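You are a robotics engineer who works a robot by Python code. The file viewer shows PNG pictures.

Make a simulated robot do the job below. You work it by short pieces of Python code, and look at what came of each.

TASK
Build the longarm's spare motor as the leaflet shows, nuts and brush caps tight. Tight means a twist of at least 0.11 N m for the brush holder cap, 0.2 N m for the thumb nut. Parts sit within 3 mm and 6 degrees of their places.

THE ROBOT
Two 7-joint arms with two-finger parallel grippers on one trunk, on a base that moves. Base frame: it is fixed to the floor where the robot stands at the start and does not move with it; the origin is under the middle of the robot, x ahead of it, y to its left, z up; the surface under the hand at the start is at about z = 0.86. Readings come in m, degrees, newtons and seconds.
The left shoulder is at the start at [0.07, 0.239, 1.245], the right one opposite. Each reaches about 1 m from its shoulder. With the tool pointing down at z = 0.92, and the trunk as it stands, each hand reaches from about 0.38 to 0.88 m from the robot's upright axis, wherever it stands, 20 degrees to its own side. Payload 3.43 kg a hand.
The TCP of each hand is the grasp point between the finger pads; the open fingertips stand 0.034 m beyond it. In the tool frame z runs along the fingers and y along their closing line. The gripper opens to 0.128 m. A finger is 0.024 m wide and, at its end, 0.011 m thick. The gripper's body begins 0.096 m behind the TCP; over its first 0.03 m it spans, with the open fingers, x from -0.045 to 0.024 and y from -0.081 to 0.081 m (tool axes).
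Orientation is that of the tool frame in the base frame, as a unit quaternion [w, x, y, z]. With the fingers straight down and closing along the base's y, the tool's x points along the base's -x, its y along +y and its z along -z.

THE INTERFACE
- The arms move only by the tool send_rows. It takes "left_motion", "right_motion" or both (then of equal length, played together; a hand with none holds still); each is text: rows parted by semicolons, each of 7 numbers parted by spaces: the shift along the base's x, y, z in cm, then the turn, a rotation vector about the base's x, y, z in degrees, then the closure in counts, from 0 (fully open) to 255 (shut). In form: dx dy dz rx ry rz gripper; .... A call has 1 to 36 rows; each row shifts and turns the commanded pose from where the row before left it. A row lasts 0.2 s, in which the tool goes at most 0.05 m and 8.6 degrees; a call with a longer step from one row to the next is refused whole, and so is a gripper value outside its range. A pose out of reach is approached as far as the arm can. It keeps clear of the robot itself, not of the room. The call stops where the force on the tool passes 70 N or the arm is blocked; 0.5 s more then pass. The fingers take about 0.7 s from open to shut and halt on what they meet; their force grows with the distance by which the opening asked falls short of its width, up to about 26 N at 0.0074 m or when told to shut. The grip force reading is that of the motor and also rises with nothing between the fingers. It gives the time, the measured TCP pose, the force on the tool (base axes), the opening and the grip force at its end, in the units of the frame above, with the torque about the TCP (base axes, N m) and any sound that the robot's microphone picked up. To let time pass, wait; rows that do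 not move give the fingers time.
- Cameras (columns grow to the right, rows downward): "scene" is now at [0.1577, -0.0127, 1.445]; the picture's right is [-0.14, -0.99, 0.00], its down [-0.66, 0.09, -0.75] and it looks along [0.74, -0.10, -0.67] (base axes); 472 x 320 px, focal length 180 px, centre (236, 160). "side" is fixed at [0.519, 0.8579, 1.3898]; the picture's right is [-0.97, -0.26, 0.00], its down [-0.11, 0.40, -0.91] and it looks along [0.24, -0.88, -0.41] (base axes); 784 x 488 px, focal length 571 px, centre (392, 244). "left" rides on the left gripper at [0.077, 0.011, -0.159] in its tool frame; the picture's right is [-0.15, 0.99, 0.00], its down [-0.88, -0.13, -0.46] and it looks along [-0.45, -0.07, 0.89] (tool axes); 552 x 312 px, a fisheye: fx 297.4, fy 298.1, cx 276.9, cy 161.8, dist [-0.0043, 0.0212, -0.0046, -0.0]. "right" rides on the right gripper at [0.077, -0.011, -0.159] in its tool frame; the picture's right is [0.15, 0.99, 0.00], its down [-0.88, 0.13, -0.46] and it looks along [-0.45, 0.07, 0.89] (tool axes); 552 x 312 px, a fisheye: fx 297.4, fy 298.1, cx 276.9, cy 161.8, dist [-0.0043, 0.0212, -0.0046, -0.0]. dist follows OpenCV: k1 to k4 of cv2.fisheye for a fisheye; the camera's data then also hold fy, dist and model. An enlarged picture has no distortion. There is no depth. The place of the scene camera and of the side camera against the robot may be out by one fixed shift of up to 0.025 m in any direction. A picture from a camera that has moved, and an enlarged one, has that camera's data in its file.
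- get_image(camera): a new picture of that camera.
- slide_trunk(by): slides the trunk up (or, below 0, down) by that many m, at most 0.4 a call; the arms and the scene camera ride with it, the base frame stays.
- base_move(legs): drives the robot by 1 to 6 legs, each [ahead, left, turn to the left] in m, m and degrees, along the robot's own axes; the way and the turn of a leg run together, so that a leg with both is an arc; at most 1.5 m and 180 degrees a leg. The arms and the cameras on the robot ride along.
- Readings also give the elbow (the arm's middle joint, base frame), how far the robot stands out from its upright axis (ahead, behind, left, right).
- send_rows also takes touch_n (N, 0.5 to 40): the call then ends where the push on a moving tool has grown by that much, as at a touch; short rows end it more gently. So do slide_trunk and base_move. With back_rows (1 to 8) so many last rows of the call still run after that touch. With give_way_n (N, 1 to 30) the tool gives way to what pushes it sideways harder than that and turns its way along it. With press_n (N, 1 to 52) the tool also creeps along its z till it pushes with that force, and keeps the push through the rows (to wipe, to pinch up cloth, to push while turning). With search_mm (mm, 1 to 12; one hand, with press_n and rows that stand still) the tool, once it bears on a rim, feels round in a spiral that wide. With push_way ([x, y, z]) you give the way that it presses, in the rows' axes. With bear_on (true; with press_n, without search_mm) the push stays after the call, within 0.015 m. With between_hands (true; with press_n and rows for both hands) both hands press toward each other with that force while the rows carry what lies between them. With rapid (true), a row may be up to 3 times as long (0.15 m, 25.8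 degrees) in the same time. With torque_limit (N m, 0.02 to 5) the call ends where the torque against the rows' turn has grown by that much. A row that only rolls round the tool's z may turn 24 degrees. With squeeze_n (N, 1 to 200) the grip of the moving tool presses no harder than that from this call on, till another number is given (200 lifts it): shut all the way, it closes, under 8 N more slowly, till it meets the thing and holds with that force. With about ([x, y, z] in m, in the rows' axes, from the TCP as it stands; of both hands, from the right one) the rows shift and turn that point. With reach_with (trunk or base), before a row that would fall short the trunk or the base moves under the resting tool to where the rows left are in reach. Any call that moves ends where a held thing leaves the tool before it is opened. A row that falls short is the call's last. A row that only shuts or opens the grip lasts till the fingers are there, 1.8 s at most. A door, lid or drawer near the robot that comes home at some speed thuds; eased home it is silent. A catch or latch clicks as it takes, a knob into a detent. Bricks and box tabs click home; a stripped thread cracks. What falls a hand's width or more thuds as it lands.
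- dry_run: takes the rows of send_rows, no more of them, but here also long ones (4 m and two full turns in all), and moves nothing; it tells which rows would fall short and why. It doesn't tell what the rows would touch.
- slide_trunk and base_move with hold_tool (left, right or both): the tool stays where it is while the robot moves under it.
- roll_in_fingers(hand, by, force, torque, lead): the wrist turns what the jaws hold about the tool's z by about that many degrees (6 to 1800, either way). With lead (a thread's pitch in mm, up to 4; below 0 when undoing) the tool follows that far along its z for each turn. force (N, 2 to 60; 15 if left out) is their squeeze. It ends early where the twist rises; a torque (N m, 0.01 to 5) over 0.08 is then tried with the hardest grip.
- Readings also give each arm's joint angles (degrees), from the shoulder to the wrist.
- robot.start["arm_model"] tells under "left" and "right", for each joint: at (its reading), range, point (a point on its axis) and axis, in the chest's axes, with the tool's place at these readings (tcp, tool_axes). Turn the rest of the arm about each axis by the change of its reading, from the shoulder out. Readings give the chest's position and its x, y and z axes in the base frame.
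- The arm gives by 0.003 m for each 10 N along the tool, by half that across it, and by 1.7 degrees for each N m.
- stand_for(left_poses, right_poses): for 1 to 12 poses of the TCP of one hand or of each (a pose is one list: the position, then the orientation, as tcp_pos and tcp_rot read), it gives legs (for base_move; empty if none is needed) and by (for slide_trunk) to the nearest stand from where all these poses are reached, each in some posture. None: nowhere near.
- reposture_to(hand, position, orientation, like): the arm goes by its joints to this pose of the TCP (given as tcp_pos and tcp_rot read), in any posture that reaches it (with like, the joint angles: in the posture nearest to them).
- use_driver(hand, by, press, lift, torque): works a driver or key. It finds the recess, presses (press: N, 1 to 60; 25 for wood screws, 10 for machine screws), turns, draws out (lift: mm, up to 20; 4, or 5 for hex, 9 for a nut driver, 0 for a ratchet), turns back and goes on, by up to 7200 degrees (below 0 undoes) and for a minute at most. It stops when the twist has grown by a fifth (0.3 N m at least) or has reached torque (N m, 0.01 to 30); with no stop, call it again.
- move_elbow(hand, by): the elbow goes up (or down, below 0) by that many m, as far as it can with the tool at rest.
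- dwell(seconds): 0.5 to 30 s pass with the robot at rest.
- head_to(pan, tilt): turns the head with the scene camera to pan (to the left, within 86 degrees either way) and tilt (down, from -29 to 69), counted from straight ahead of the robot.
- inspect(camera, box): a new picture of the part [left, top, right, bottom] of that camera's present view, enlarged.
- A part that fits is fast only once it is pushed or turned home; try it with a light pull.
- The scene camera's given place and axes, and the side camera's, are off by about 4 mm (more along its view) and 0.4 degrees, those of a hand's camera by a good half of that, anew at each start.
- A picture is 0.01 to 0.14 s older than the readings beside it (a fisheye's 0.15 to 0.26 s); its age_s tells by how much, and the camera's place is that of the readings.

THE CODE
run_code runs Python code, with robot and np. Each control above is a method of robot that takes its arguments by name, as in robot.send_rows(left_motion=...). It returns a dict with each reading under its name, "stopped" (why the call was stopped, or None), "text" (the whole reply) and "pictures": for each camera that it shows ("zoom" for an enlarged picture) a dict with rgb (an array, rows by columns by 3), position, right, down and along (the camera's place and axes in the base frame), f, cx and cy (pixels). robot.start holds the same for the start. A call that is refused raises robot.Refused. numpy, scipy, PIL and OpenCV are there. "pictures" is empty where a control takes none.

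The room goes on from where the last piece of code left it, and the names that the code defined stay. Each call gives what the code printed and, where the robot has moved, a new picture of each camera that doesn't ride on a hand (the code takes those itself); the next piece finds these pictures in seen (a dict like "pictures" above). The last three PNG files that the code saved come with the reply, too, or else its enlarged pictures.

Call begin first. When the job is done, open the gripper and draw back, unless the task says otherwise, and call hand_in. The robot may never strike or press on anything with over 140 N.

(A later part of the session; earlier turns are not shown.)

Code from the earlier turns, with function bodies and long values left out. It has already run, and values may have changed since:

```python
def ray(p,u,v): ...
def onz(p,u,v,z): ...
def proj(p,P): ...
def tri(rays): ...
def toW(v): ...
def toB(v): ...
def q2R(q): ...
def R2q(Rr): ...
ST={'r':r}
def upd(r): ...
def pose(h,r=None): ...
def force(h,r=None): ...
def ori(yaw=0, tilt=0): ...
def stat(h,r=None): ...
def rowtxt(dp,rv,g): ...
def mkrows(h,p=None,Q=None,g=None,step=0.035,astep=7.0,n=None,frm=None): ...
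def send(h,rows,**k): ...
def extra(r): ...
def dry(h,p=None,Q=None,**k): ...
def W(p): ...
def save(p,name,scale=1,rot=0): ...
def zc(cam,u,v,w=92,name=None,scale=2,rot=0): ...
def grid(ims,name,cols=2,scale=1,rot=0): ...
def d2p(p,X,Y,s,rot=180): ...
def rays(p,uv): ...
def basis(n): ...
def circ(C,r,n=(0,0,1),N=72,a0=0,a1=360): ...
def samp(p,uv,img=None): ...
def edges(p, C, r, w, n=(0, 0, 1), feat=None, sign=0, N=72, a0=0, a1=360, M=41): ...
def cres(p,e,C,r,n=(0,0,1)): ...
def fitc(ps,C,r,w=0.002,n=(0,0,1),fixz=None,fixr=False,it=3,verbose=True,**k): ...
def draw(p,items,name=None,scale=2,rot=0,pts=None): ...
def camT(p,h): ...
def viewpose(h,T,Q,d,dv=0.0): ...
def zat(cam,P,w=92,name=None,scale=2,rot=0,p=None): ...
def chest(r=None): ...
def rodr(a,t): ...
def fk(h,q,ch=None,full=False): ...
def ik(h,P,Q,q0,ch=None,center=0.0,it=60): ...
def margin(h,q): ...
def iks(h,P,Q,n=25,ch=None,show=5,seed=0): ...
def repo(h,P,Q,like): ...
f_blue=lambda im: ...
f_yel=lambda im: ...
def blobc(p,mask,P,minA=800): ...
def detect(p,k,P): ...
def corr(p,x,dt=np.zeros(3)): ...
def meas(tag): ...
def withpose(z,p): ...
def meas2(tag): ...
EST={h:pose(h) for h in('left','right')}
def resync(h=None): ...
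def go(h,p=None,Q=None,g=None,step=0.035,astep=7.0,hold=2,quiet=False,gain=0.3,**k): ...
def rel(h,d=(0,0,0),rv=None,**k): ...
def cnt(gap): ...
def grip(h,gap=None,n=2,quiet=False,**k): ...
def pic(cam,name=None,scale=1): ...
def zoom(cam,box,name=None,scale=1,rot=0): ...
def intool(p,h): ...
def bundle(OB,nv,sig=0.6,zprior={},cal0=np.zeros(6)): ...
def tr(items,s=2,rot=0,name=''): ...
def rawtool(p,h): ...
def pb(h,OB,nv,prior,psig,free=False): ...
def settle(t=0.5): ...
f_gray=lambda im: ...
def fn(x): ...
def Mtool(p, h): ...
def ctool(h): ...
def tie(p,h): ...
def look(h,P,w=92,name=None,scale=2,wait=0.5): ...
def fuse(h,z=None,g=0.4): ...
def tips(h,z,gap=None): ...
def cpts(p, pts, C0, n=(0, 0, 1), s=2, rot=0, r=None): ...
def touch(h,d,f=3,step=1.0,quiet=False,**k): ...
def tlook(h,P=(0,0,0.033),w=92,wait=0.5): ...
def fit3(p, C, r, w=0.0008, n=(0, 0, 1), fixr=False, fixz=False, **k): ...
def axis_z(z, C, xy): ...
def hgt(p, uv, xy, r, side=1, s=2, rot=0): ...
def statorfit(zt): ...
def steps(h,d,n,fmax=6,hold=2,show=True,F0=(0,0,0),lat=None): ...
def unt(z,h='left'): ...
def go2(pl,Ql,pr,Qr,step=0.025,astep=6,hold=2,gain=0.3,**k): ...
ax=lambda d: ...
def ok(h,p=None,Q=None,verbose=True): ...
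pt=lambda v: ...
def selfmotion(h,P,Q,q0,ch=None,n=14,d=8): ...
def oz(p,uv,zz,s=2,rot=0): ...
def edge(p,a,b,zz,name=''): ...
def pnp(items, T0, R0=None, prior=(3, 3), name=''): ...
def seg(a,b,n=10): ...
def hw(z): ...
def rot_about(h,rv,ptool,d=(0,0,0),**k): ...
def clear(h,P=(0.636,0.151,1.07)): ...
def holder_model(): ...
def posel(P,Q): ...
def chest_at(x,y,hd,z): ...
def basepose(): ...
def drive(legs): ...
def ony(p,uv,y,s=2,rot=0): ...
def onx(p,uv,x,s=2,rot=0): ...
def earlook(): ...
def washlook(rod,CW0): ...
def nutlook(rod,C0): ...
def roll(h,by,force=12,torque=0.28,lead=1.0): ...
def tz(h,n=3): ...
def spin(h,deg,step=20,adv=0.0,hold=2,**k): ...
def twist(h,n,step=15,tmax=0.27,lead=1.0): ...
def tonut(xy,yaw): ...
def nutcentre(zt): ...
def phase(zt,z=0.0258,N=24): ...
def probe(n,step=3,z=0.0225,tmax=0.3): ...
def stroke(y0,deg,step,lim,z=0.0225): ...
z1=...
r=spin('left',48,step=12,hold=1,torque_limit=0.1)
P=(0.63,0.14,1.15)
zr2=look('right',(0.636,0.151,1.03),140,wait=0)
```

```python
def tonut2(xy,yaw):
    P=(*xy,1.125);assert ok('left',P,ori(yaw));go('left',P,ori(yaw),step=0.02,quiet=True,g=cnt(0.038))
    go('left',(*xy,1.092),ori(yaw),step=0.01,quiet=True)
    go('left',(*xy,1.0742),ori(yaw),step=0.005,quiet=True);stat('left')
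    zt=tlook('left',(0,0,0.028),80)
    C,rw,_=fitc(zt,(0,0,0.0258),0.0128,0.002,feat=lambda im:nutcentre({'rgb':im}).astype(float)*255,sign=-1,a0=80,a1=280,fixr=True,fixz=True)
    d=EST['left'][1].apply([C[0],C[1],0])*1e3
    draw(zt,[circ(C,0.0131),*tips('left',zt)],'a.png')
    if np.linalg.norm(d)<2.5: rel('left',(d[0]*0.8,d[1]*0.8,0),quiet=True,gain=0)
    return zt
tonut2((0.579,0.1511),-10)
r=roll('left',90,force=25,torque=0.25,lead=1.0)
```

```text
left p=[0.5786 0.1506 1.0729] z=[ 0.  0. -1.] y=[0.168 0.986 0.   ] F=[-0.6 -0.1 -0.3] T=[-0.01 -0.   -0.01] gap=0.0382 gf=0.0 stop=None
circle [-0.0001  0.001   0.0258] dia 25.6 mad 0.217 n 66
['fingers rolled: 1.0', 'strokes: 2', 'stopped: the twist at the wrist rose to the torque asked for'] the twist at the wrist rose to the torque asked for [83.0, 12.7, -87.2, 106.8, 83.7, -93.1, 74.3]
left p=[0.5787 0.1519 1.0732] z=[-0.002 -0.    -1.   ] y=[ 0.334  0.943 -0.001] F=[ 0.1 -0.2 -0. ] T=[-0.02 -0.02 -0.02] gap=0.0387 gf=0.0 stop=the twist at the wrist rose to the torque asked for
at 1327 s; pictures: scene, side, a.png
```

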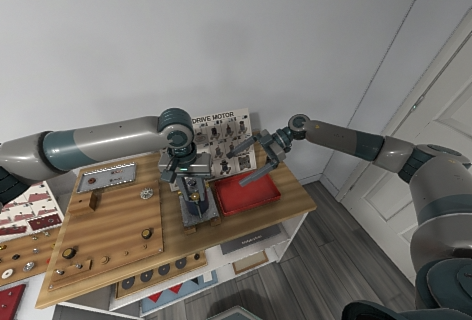

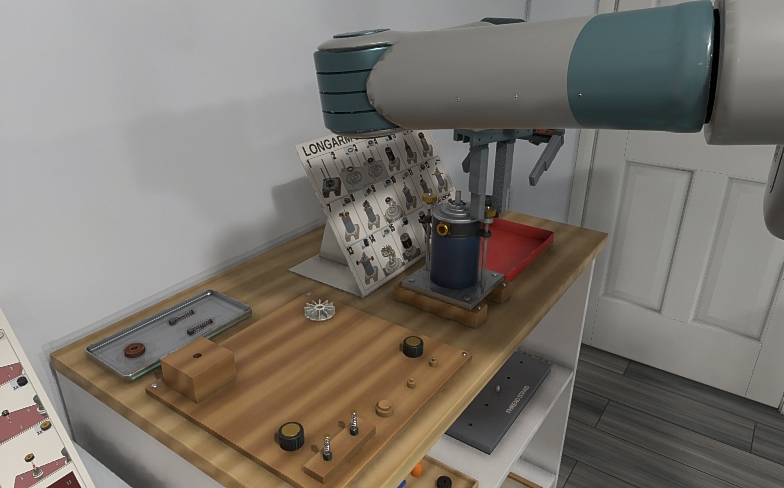

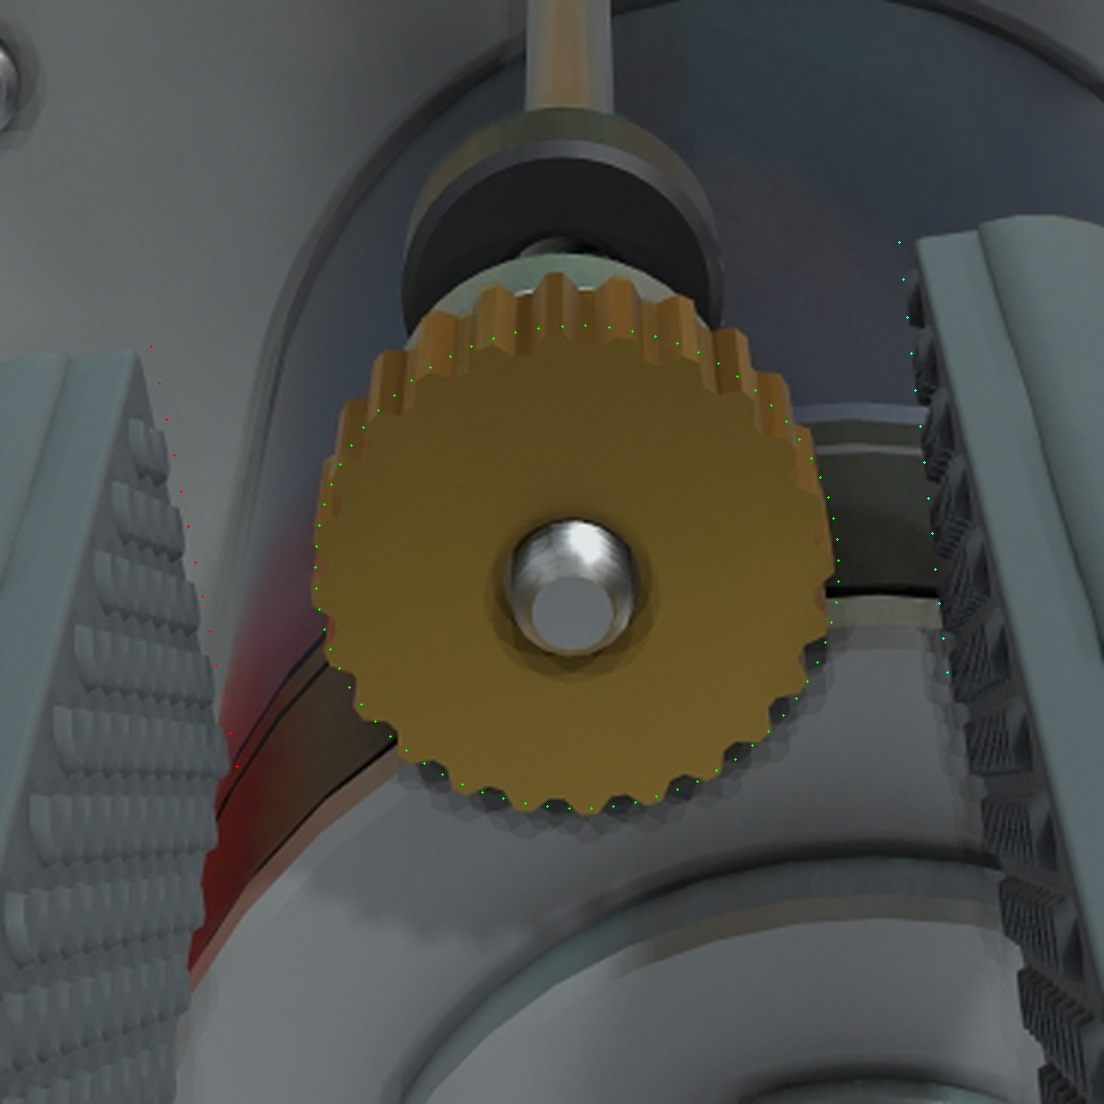

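```python
rel('left',(0,0,50),step=0.012,quiet=True)
tonut2((0.6932,0.1511),-10)
r=roll('left',90,force=25,torque=0.25,lead=1.0)
rel('left',(0,0,55),step=0.012,quiet=True)
zr2=look('right',(0.636,0.151,1.03),140);save(zr2,'b.png',2,180)
```

```text
left p=[0.6934 0.151  1.0753] z=[ 0.    -0.002 -1.   ] y=[ 0.17   0.985 -0.002] F=[0.2 0.1 0.2] T=[-0.    0.01  0.02] gap=0.0387 gf=0.0 stop=None
circle [0.0001 0.0003 0.0258] dia 25.6 mad 0.273 n 72
['fingers rolled: 20.0', 'strokes: 2', 'stopped: the twist at the wrist rose to the torque asked for'] the twist at the wrist rose to the torque asked for [83.2, 9.8, -85.5, 85.0, 82.7, -92.5, 39.7]
left p=[0.6924 0.1499 1.0747] z=[ 0.004 -0.001 -1.   ] y=[0.578 0.816 0.002] F=[-0.  -0.1 -0.1] T=[-0.02 -0.02  0.01] gap=0.0395 gf=0.2 stop=the twist at the wrist rose to the torque asked for
at 1348 s; pictures: scene, side, a.png, b.png
```

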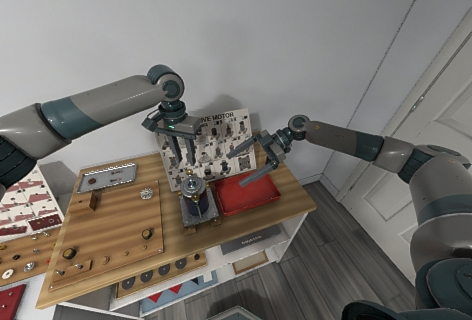

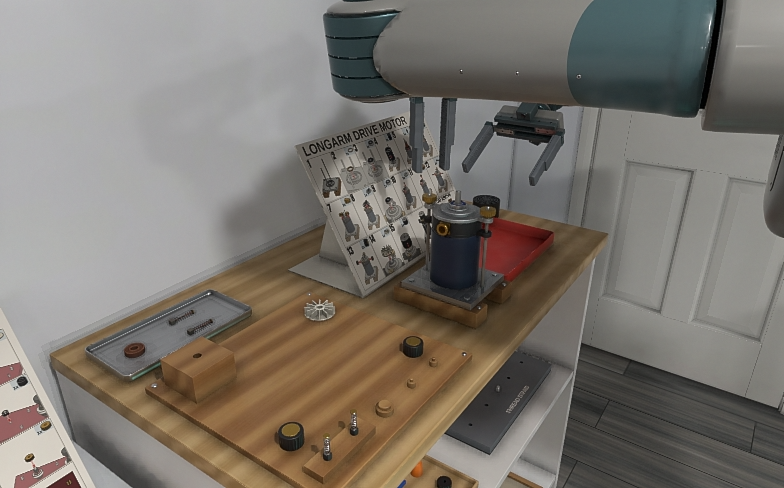

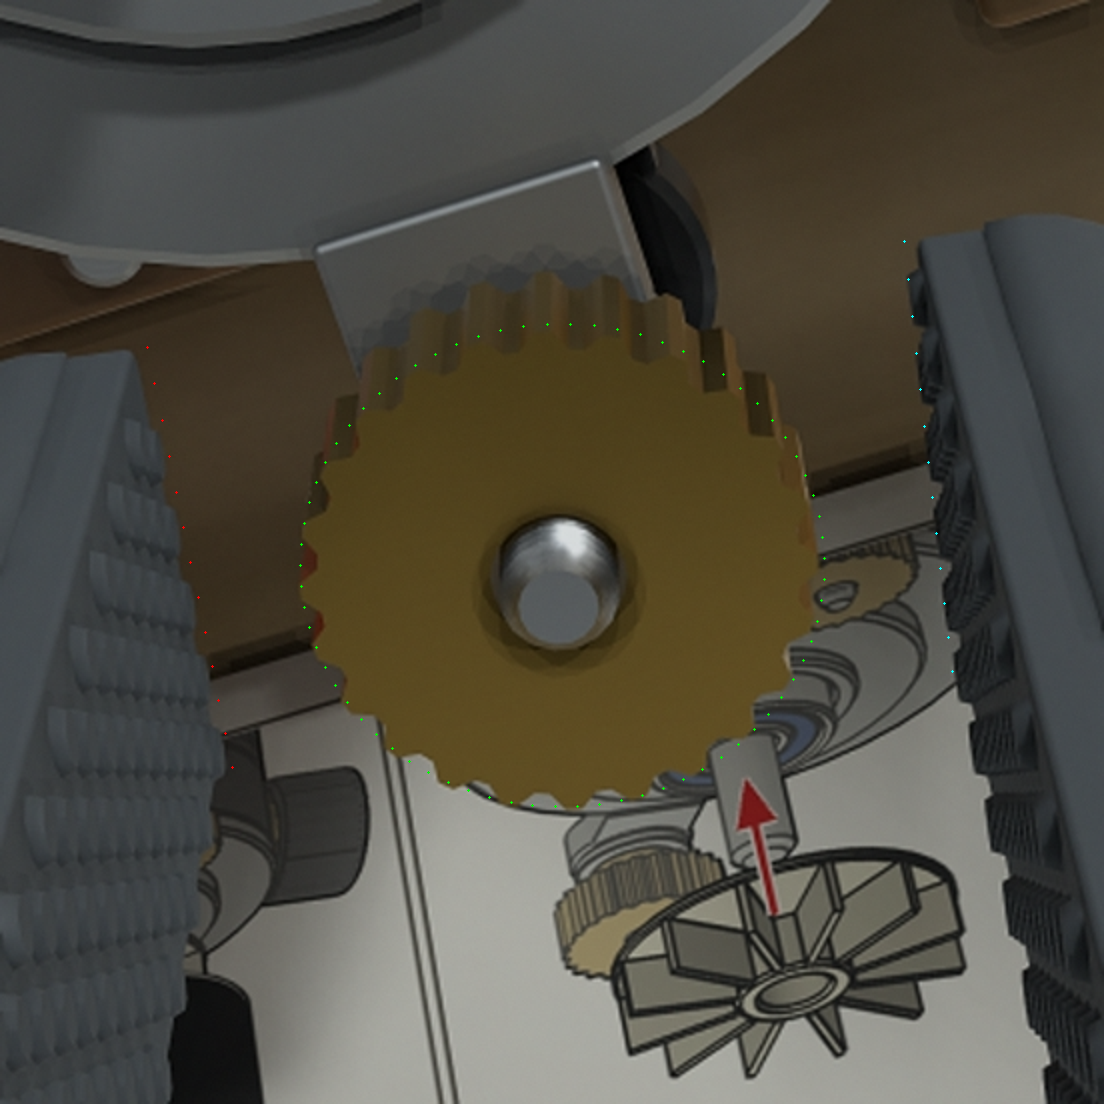

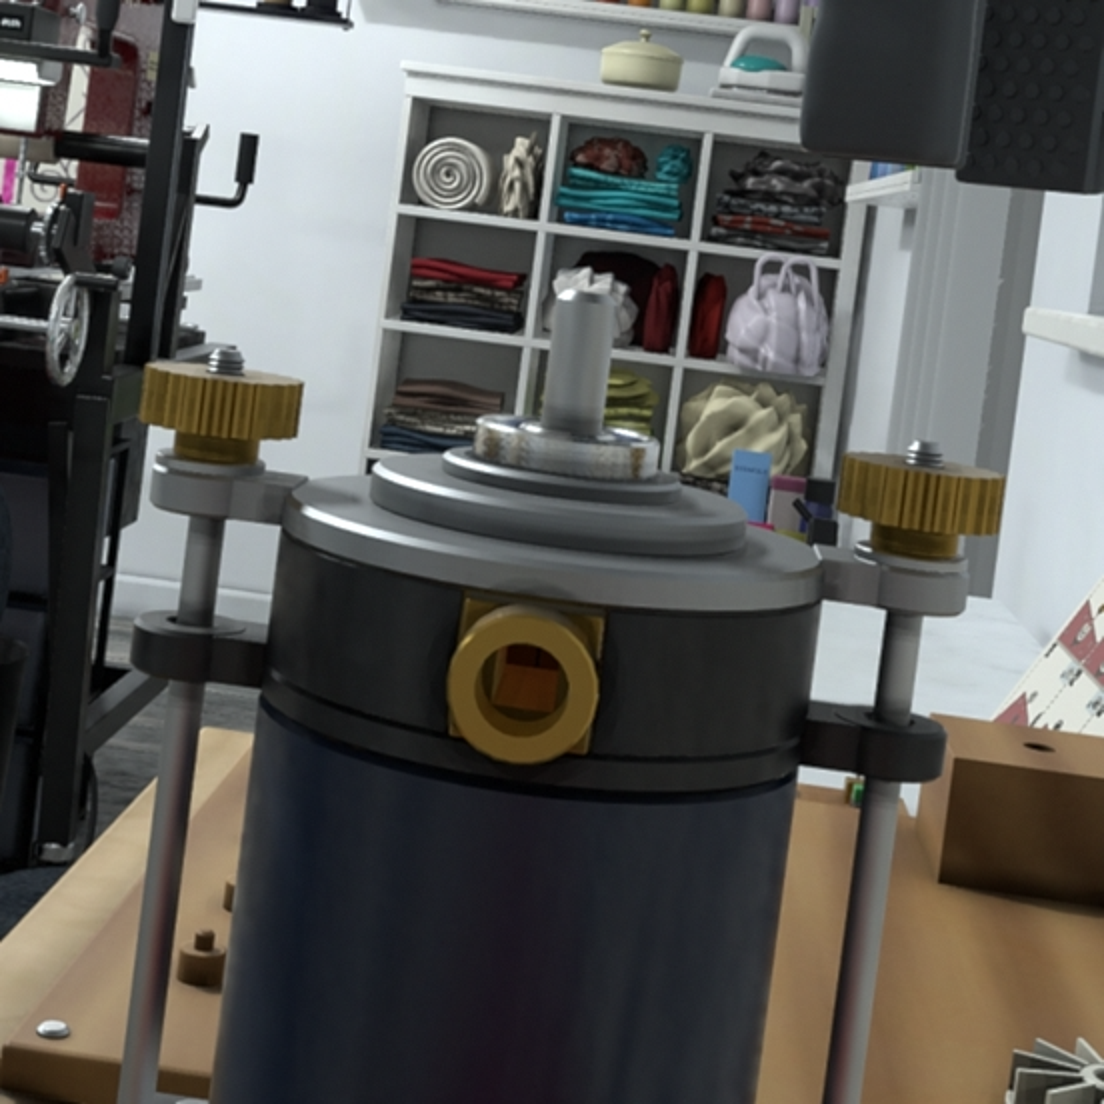

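```python
for P,Q,s in (((0.66,0.28,1.135),ori(0),0.025),((0.60,0.55,1.07),ori(0),0.03),((0.60,0.57,1.01),ori(0),0.02)):
    if not ok('left',P,Q): break
    r=go('left',P,Q,step=s,quiet=True,g=0)
zA=look('left',(0.54,0.57,0.905),110,'a.png')
for P,Q,s in (((0.53,0.57,1.01),ori(0,30),0.02),):
    if not ok('left',P,Q): break
    r=go('left',P,Q,step=s,quiet=True,g=0)
stat('left');clear('left')
zB=look('left',(0.54,0.57,0.905),110,'b.png')
```

```text
left p=[0.5299 0.5716 1.0099] z=[ 0.498  0.001 -0.867] y=[0.002 1.    0.002] F=[ 0.1 -0.4 -0.2] T=[ 0.01 -0.03 -0.02] gap=0.1281 gf=0.0 stop=None
left q [60.6, 80.7, -86.6, 141.0, 37.6, -66.3, 72.1] elbow [0.233 0.847 1.299] link distances [0.631 0.499]
at 1357 s; pictures: scene, side, a.png, b.png
```

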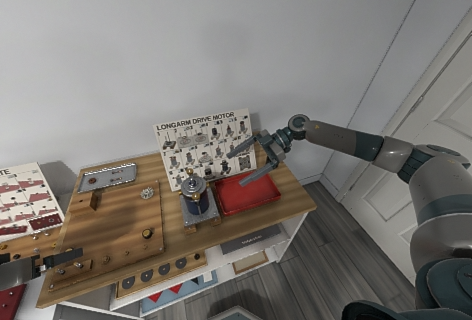

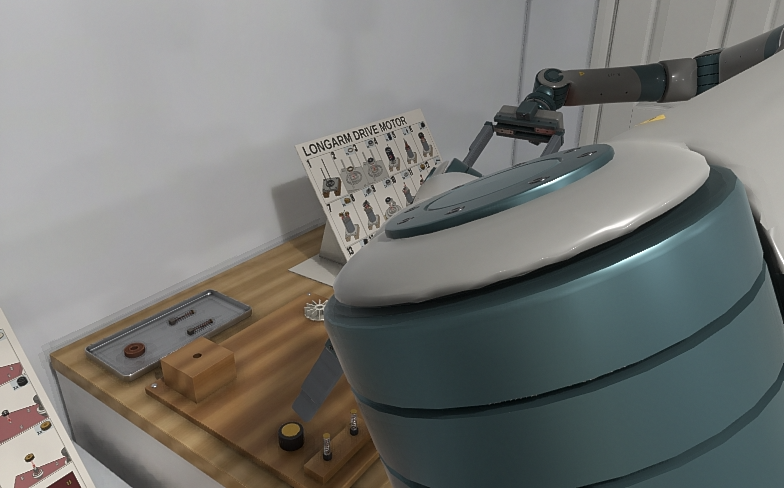

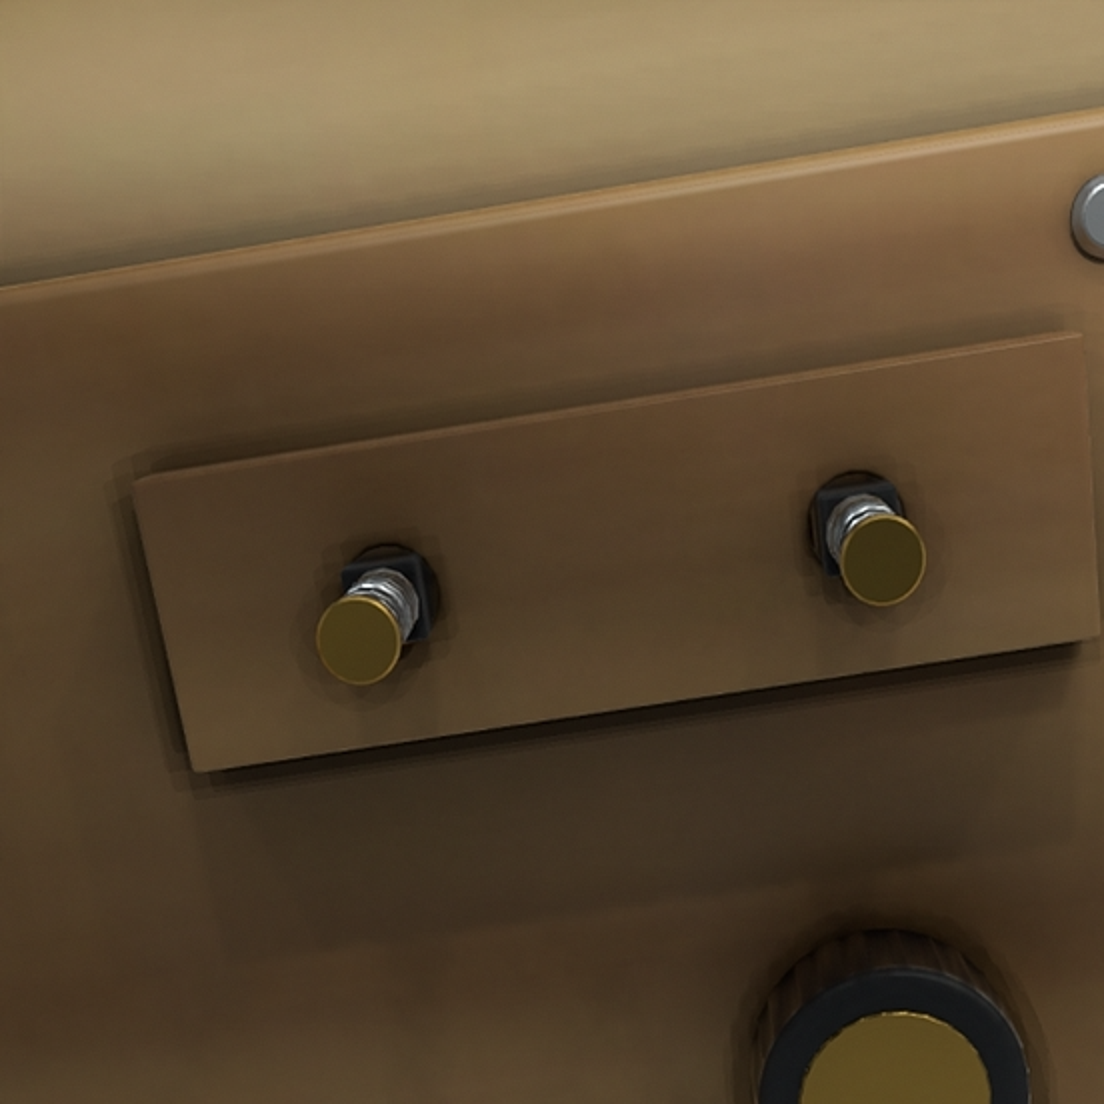

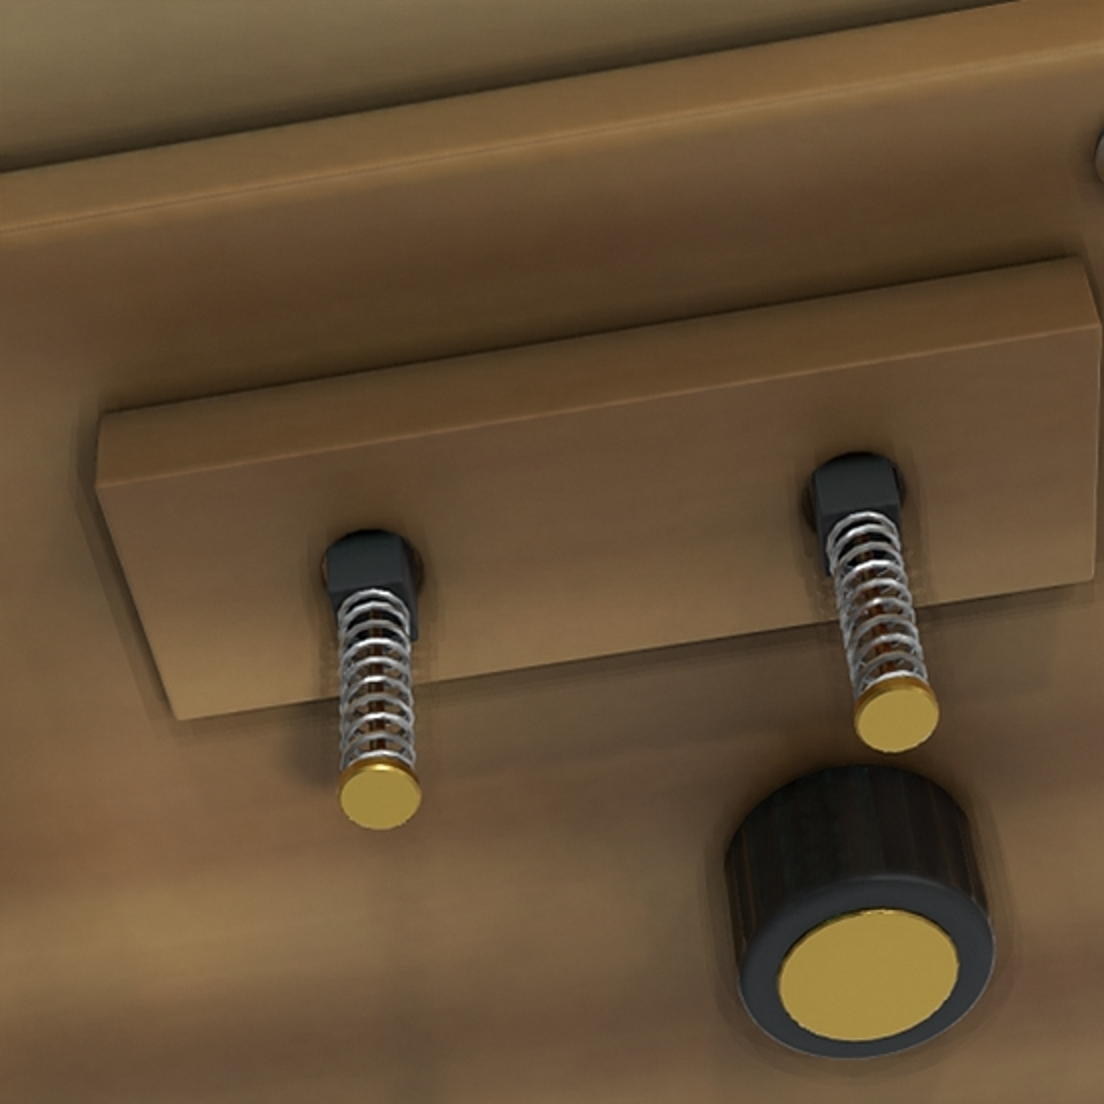

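```python
B1=tr([(zA,(358,639)),(zB,(380,799))],name='disc1');B2=tr([(zA,(882,559)),(zB,(896,720))],name='disc2')
B1,r1,_=fitc([zA],B1,0.004,0.0006,feat=f_yel,sign=-1);B2,r2,_=fitc([zA],B2,0.004,0.0006,feat=f_yel,sign=-1)
k1=tr([(zA,(135,484)),(zB,(97,487))],name='block top corner');k2=tr([(zA,(1081,337)),(zB,(1099,325))],name='block top corner 2')
print('block bottom',onx(zB,(103,414),k1[0]))
c1=tr([(zA,(420,556)),(zB,(406,582))],name='carbon1 corner');c2=tr([(zA,(818,491)),(zB,(817,510))],name='carbon2 corner')
CL=tr([(zB,(868,974))],name='x') if False else None
a=look('left',B1-[0,0,0.015],46,wait=0);b=look('left',B2-[0,0,0.015],46,wait=0);zB1,zB2=a,b;grid([a,b],'b.png',scale=1.6)
P=(0.615,0.57,0.985)
if ok('left',P,ori(0)): go('left',P,ori(0),quiet=True)
a=look('left',B1-[0,0,0.025],46);b=look('left',B2-[0,0,0.025],46,wait=0);zA1,zA2=a,b;grid([a,b],'a.png',scale=1.6)
zCL=look('left',(0.613,0.602,0.891),70,'c.png',wait=0)
```

```text
disc1 [550.1 550.1 917.6] [0.19 0.19]
disc2 [550.  599.8 917.4] [0.1 0.1]
circle [0.55   0.5497 0.9176] dia 8.0 mad 0.066 n 76
circle [0.5501 0.5996 0.9174] dia 7.73 mad 0.1 n 76
block top corner [535.6 525.4 883.4] [0.06 0.06]
block top corner 2 [535.7 624.6 882.8] [0.12 0.12]
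block bottom [0.5356 0.5256 0.8715]
carbon1 corner [546.  554.4 891.4] [0.09 0.09]
carbon2 corner [545.7 595.8 890.5] [0.04 0.04]
at 1359 s; pictures: scene, side, b.png, a.png, c.png
```

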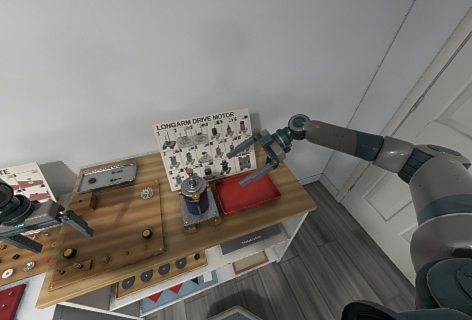

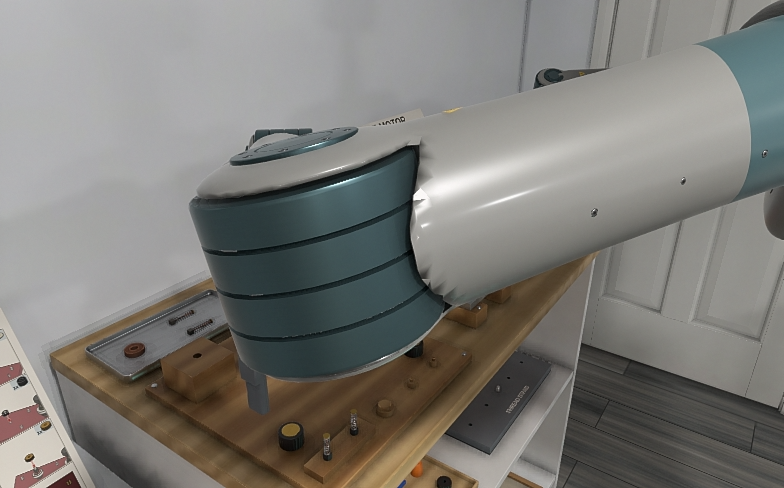

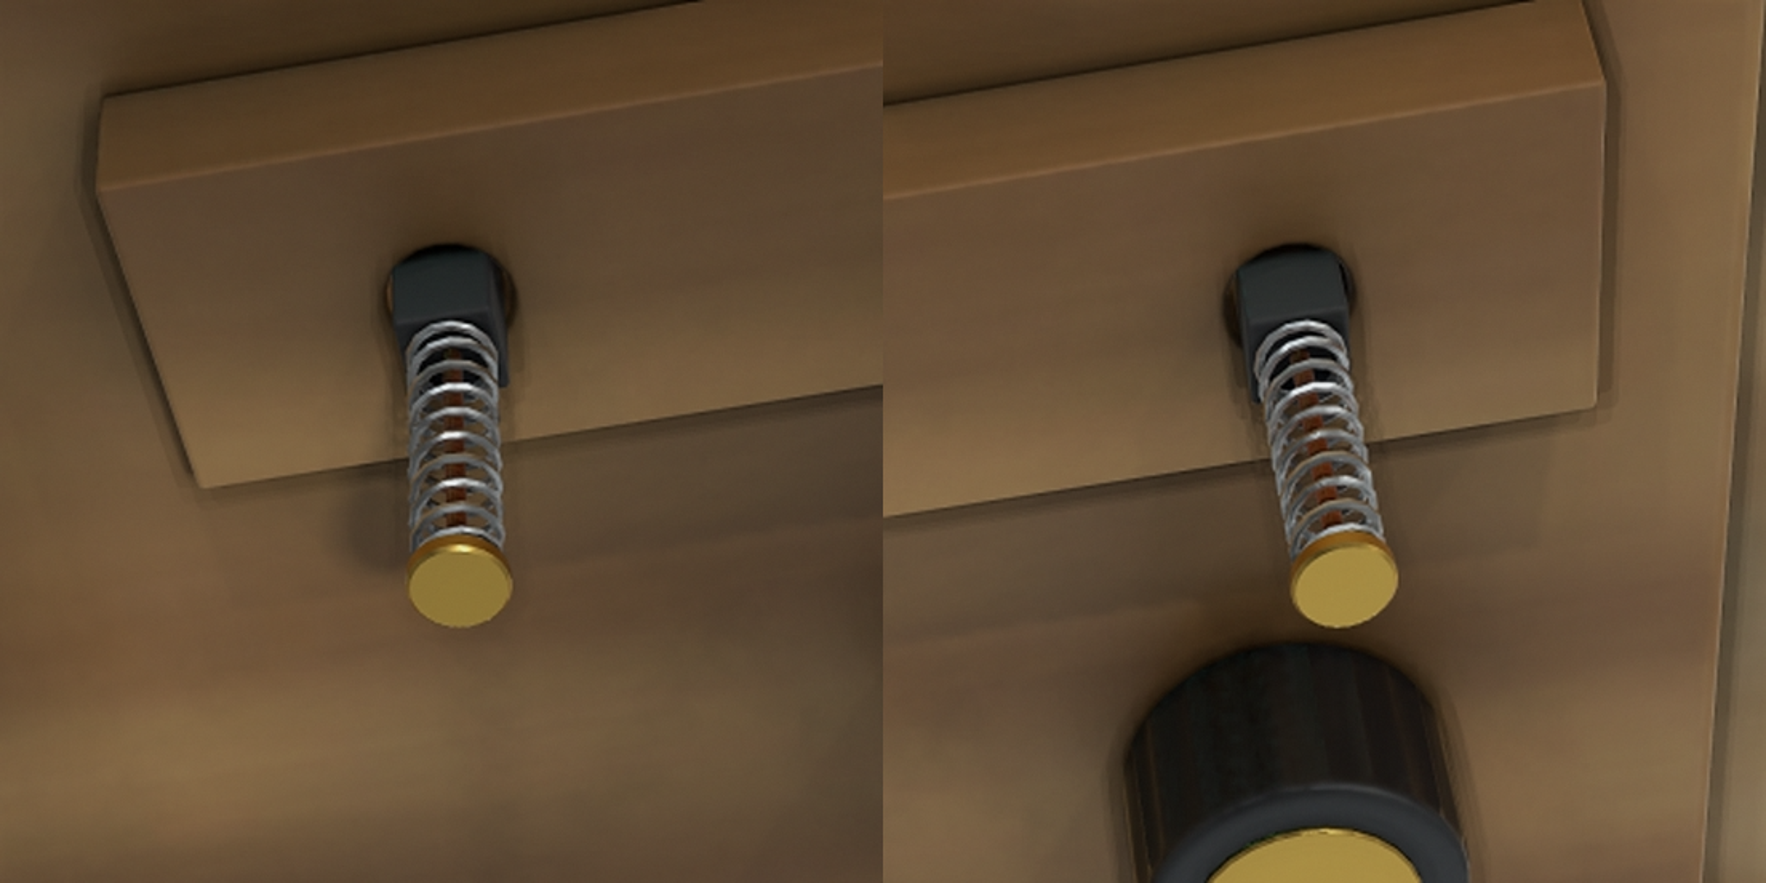

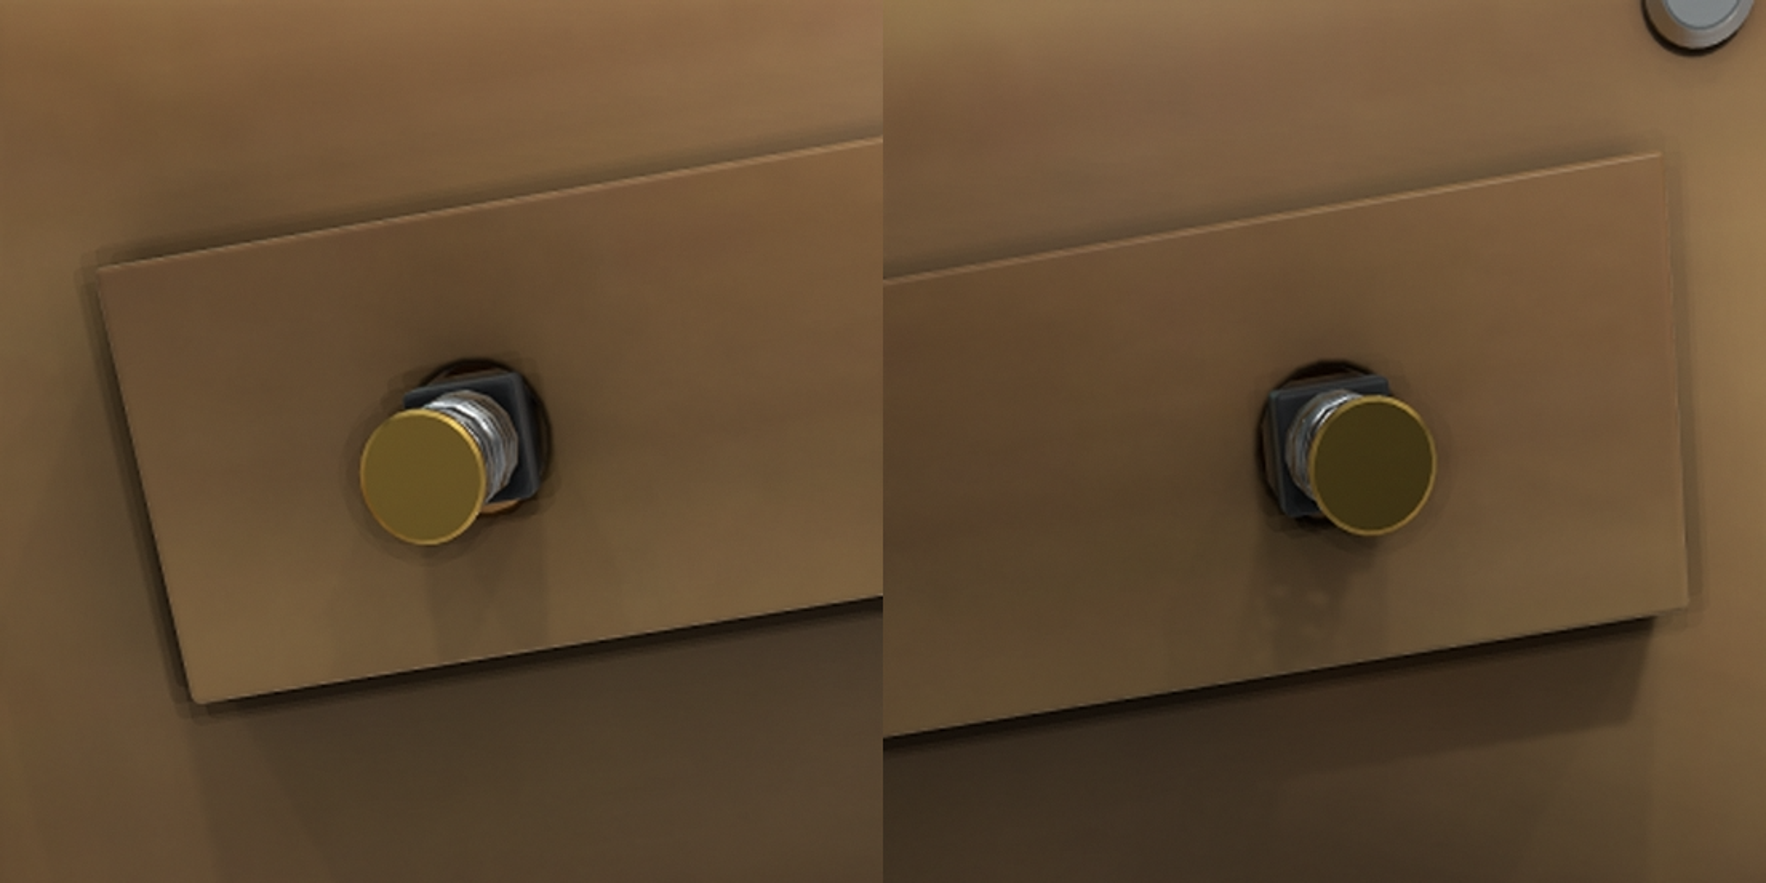

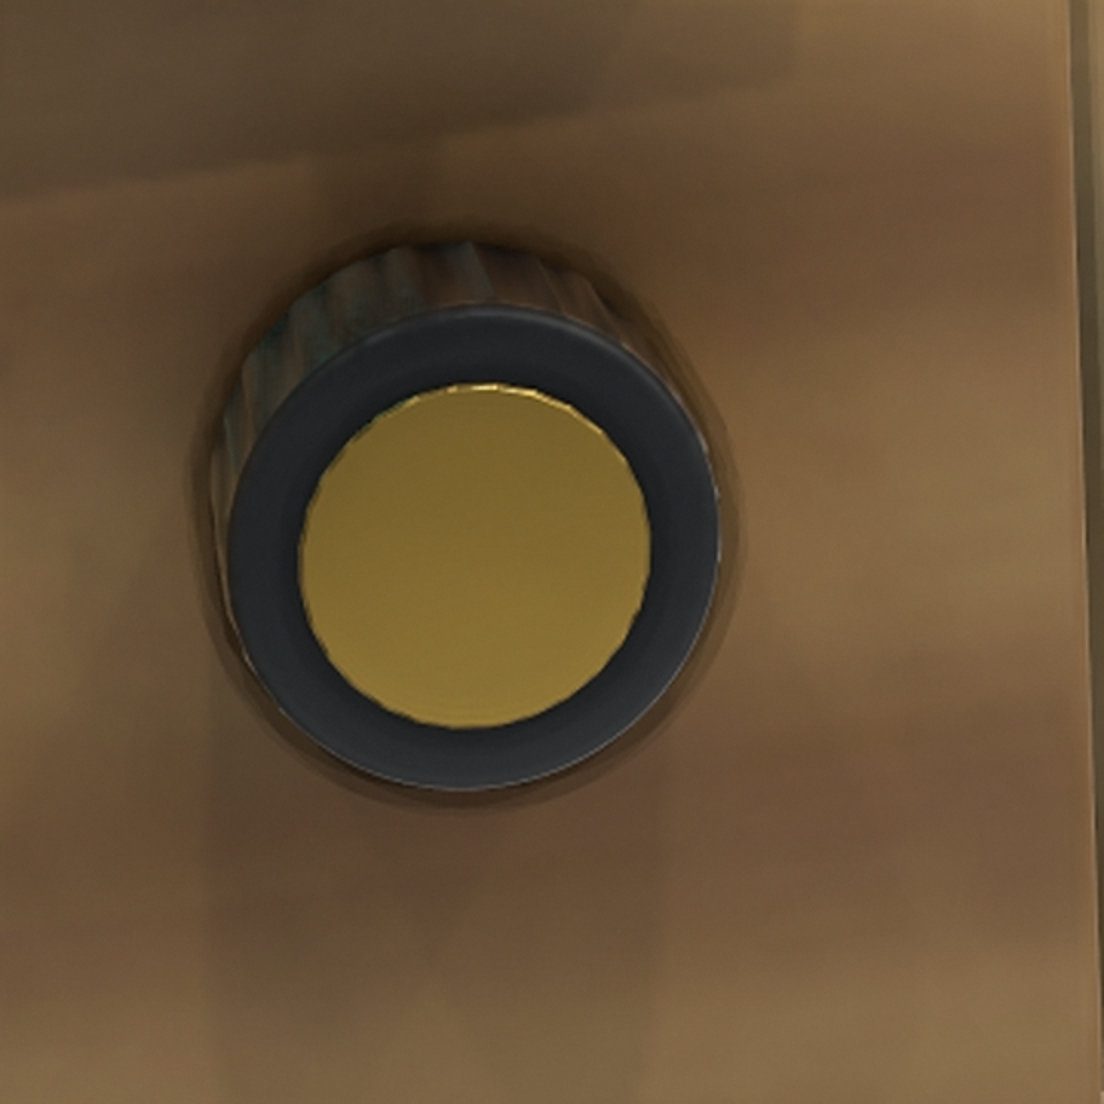

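```python
CAPL,rc,_=fitc(zCL,(0.613,0.598,0.891),0.0105,0.003,feat=f_yel,sign=-1)
for P,s in (((0.56,0.595,0.985),0.02),((B2[0],B2[1],0.96),0.012)):
    if not ok('left',P,ori(0)): break
    r=go('left',P,ori(0),step=s,quiet=True,g=cnt(0.02))
zt=tlook('left',(0,0,0.05),60);H=EST['left'][0][2]
C,rw,_=fitc(zt,(0,0,H-0.9176),0.004,0.002,feat=f_yel,sign=-1)
d=EST['left'][1].apply([C[0],C[1],0]);p=EST['left'][0]
go('left',(p[0]+d[0],p[1]+d[1],0.9375),ori(0),step=0.005,quiet=True);stat('left')
zt=tlook('left',(0,0,0.04),70);H=EST['left'][0][2]
C,rw,_=fitc(zt,(0,0,H-0.9176),0.004,0.002,feat=f_yel,sign=-1)
def sq(c,a,z,yaw=0,N=9):
    t=np.linspace(-a,a,N);P=np.r_[np.c_[t,0*t-a],np.c_[t,0*t+a],np.c_[0*t-a,t],np.c_[0*t+a,t]];A=np.radians(yaw)
    P=P@np.array([[np.cos(A),np.sin(A)],[-np.sin(A),np.cos(A)]])+np.array(c[:2]);return np.c_[P,np.full(len(P),z)]
draw(zt,[circ(C,rw,N=24),sq(C,0.0045,H-0.8915),*tips('left',zt)],'a.png');
```

```text
circle [0.6113 0.5987 0.891 ] dia 22.3 mad 0.028 n 76
circle [-0.0015  0.0011  0.0425] dia 8.34 mad 0.032 n 76
left p=[0.5511 0.6002 0.9368] z=[-0.     0.002 -1.   ] y=[0.003 1.    0.002] F=[ 0.4 -0.  -0.3] T=[-0.    0.03 -0.03] gap=0.02 gf=0.1 stop=None
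circle [0.0009 0.0005 0.0197] dia 8.3 mad 0.051 n 76
at 1365 s; pictures: scene, side, a.png
```

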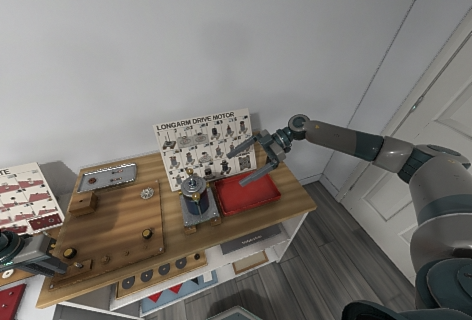

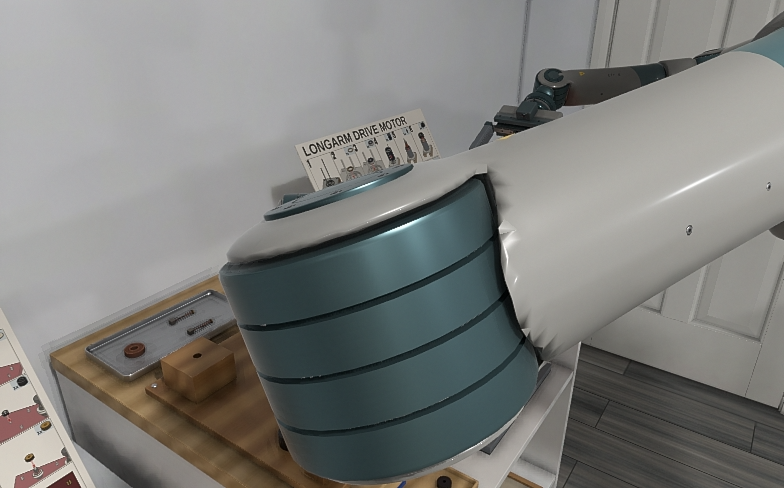

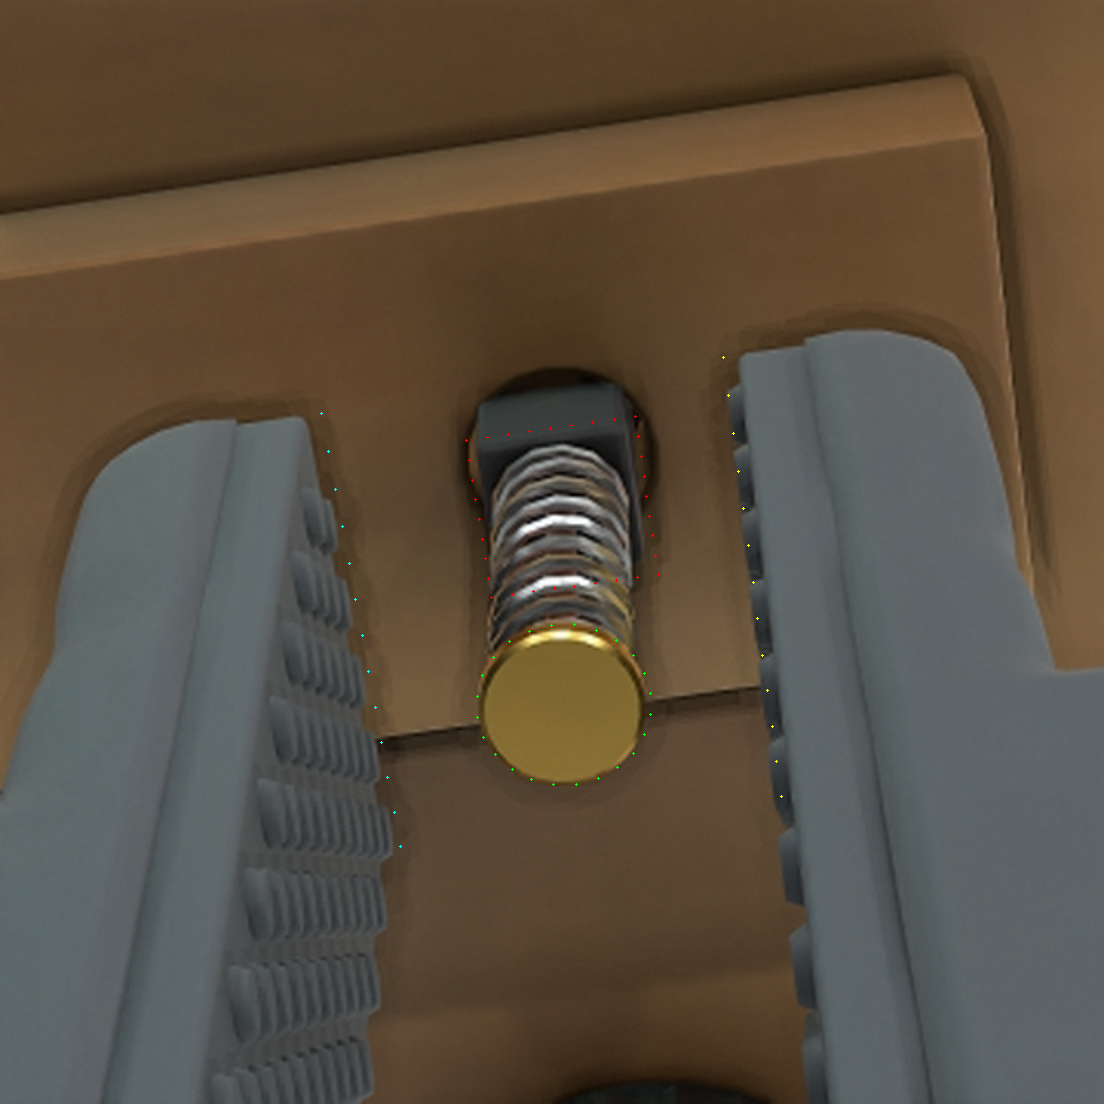

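```python
rel('left',(-0.5,0.3,0),quiet=True,gain=0)
grip('left',None,n=8,squeeze_n=10)
zt0=tlook('left',(0,0,0.04),70)
o=steps('left',(0,0,3),6,fmax=3,lat=3)
rel('left',(0,0,15),step=0.005)
zt=tlook('left',(0,0,0.04),70)
C,rw,_=fitc(zt,(0,0,0.0197),0.004,0.002,feat=f_yel,sign=-1)
it=[circ(C,rw,N=24),sq((0,0),0.004,0.046),sq((0,0),0.004,0.0655)]
grid([draw(zt0,it,scale=1.6),draw(zt,it,scale=1.6)],'a.png');ZBR=zt
```

```text
>> left joints allow a turn about the tool's z of: [220.0, -120.0]
left p=[0.5504 0.6013 0.9375] z=[-0.002 -0.    -1.   ] y=[ 0.001  1.    -0.   ] F=[-0. -0.  0.] T=[-0.01 -0.    0.  ] gap=0.0067 gf=17.6 stop=None
0 cmd [550.6 600.8 940.3] meas [548.3 601.4 939.9] F [-0.3  0.3 -0.1] T [-0.03  0.01  0.01]  
1 cmd [550.6 600.8 943.3] meas [551.7 601.5 942.6] F [-0.2  0.2  0.3] T [ 0.01  0.04 -0.01]  
2 cmd [550.6 600.8 946.3] meas [550.8 601.6 946.7] F [-0.1 -0.4  0.2] T [ 0.04 -0.01  0.01]  
3 cmd [550.6 600.8 949.3] meas [550.6 601.3 949. ] F [-0.5  0.1 -0. ] T [ 0.04 -0.02 -0.01]  
4 cmd [550.6 600.8 952.3] meas [551.  602.9 952.9] F [ 0.1 -0.2  0.2] T [-0.    0.01 -0.01]  
5 cmd [550.6 600.8 955.3] meas [549.3 602.  955.6] F [0.2 0.1 0.3] T [-0.01  0.02  0.01]  
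  >> left joints allow a turn about the tool's z of: [220.0, -120.0]
left p=[0.5514 0.6002 0.9714] z=[ 0.  0. -1.] y=[0.001 1.    0.   ] F=[-0.4  0.1 -0.1] T=[-0.04  0.02 -0.03] gap=0.0067 gf=17.9 stop=None
     err [ 0.8 -0.7  1.1] [-0.03 -0.01  0.01]
circle [-0.0003 -0.0007  0.0197] dia 6.83 mad 0.153 n 62
at 1374 s; pictures: scene, side, a.png
```

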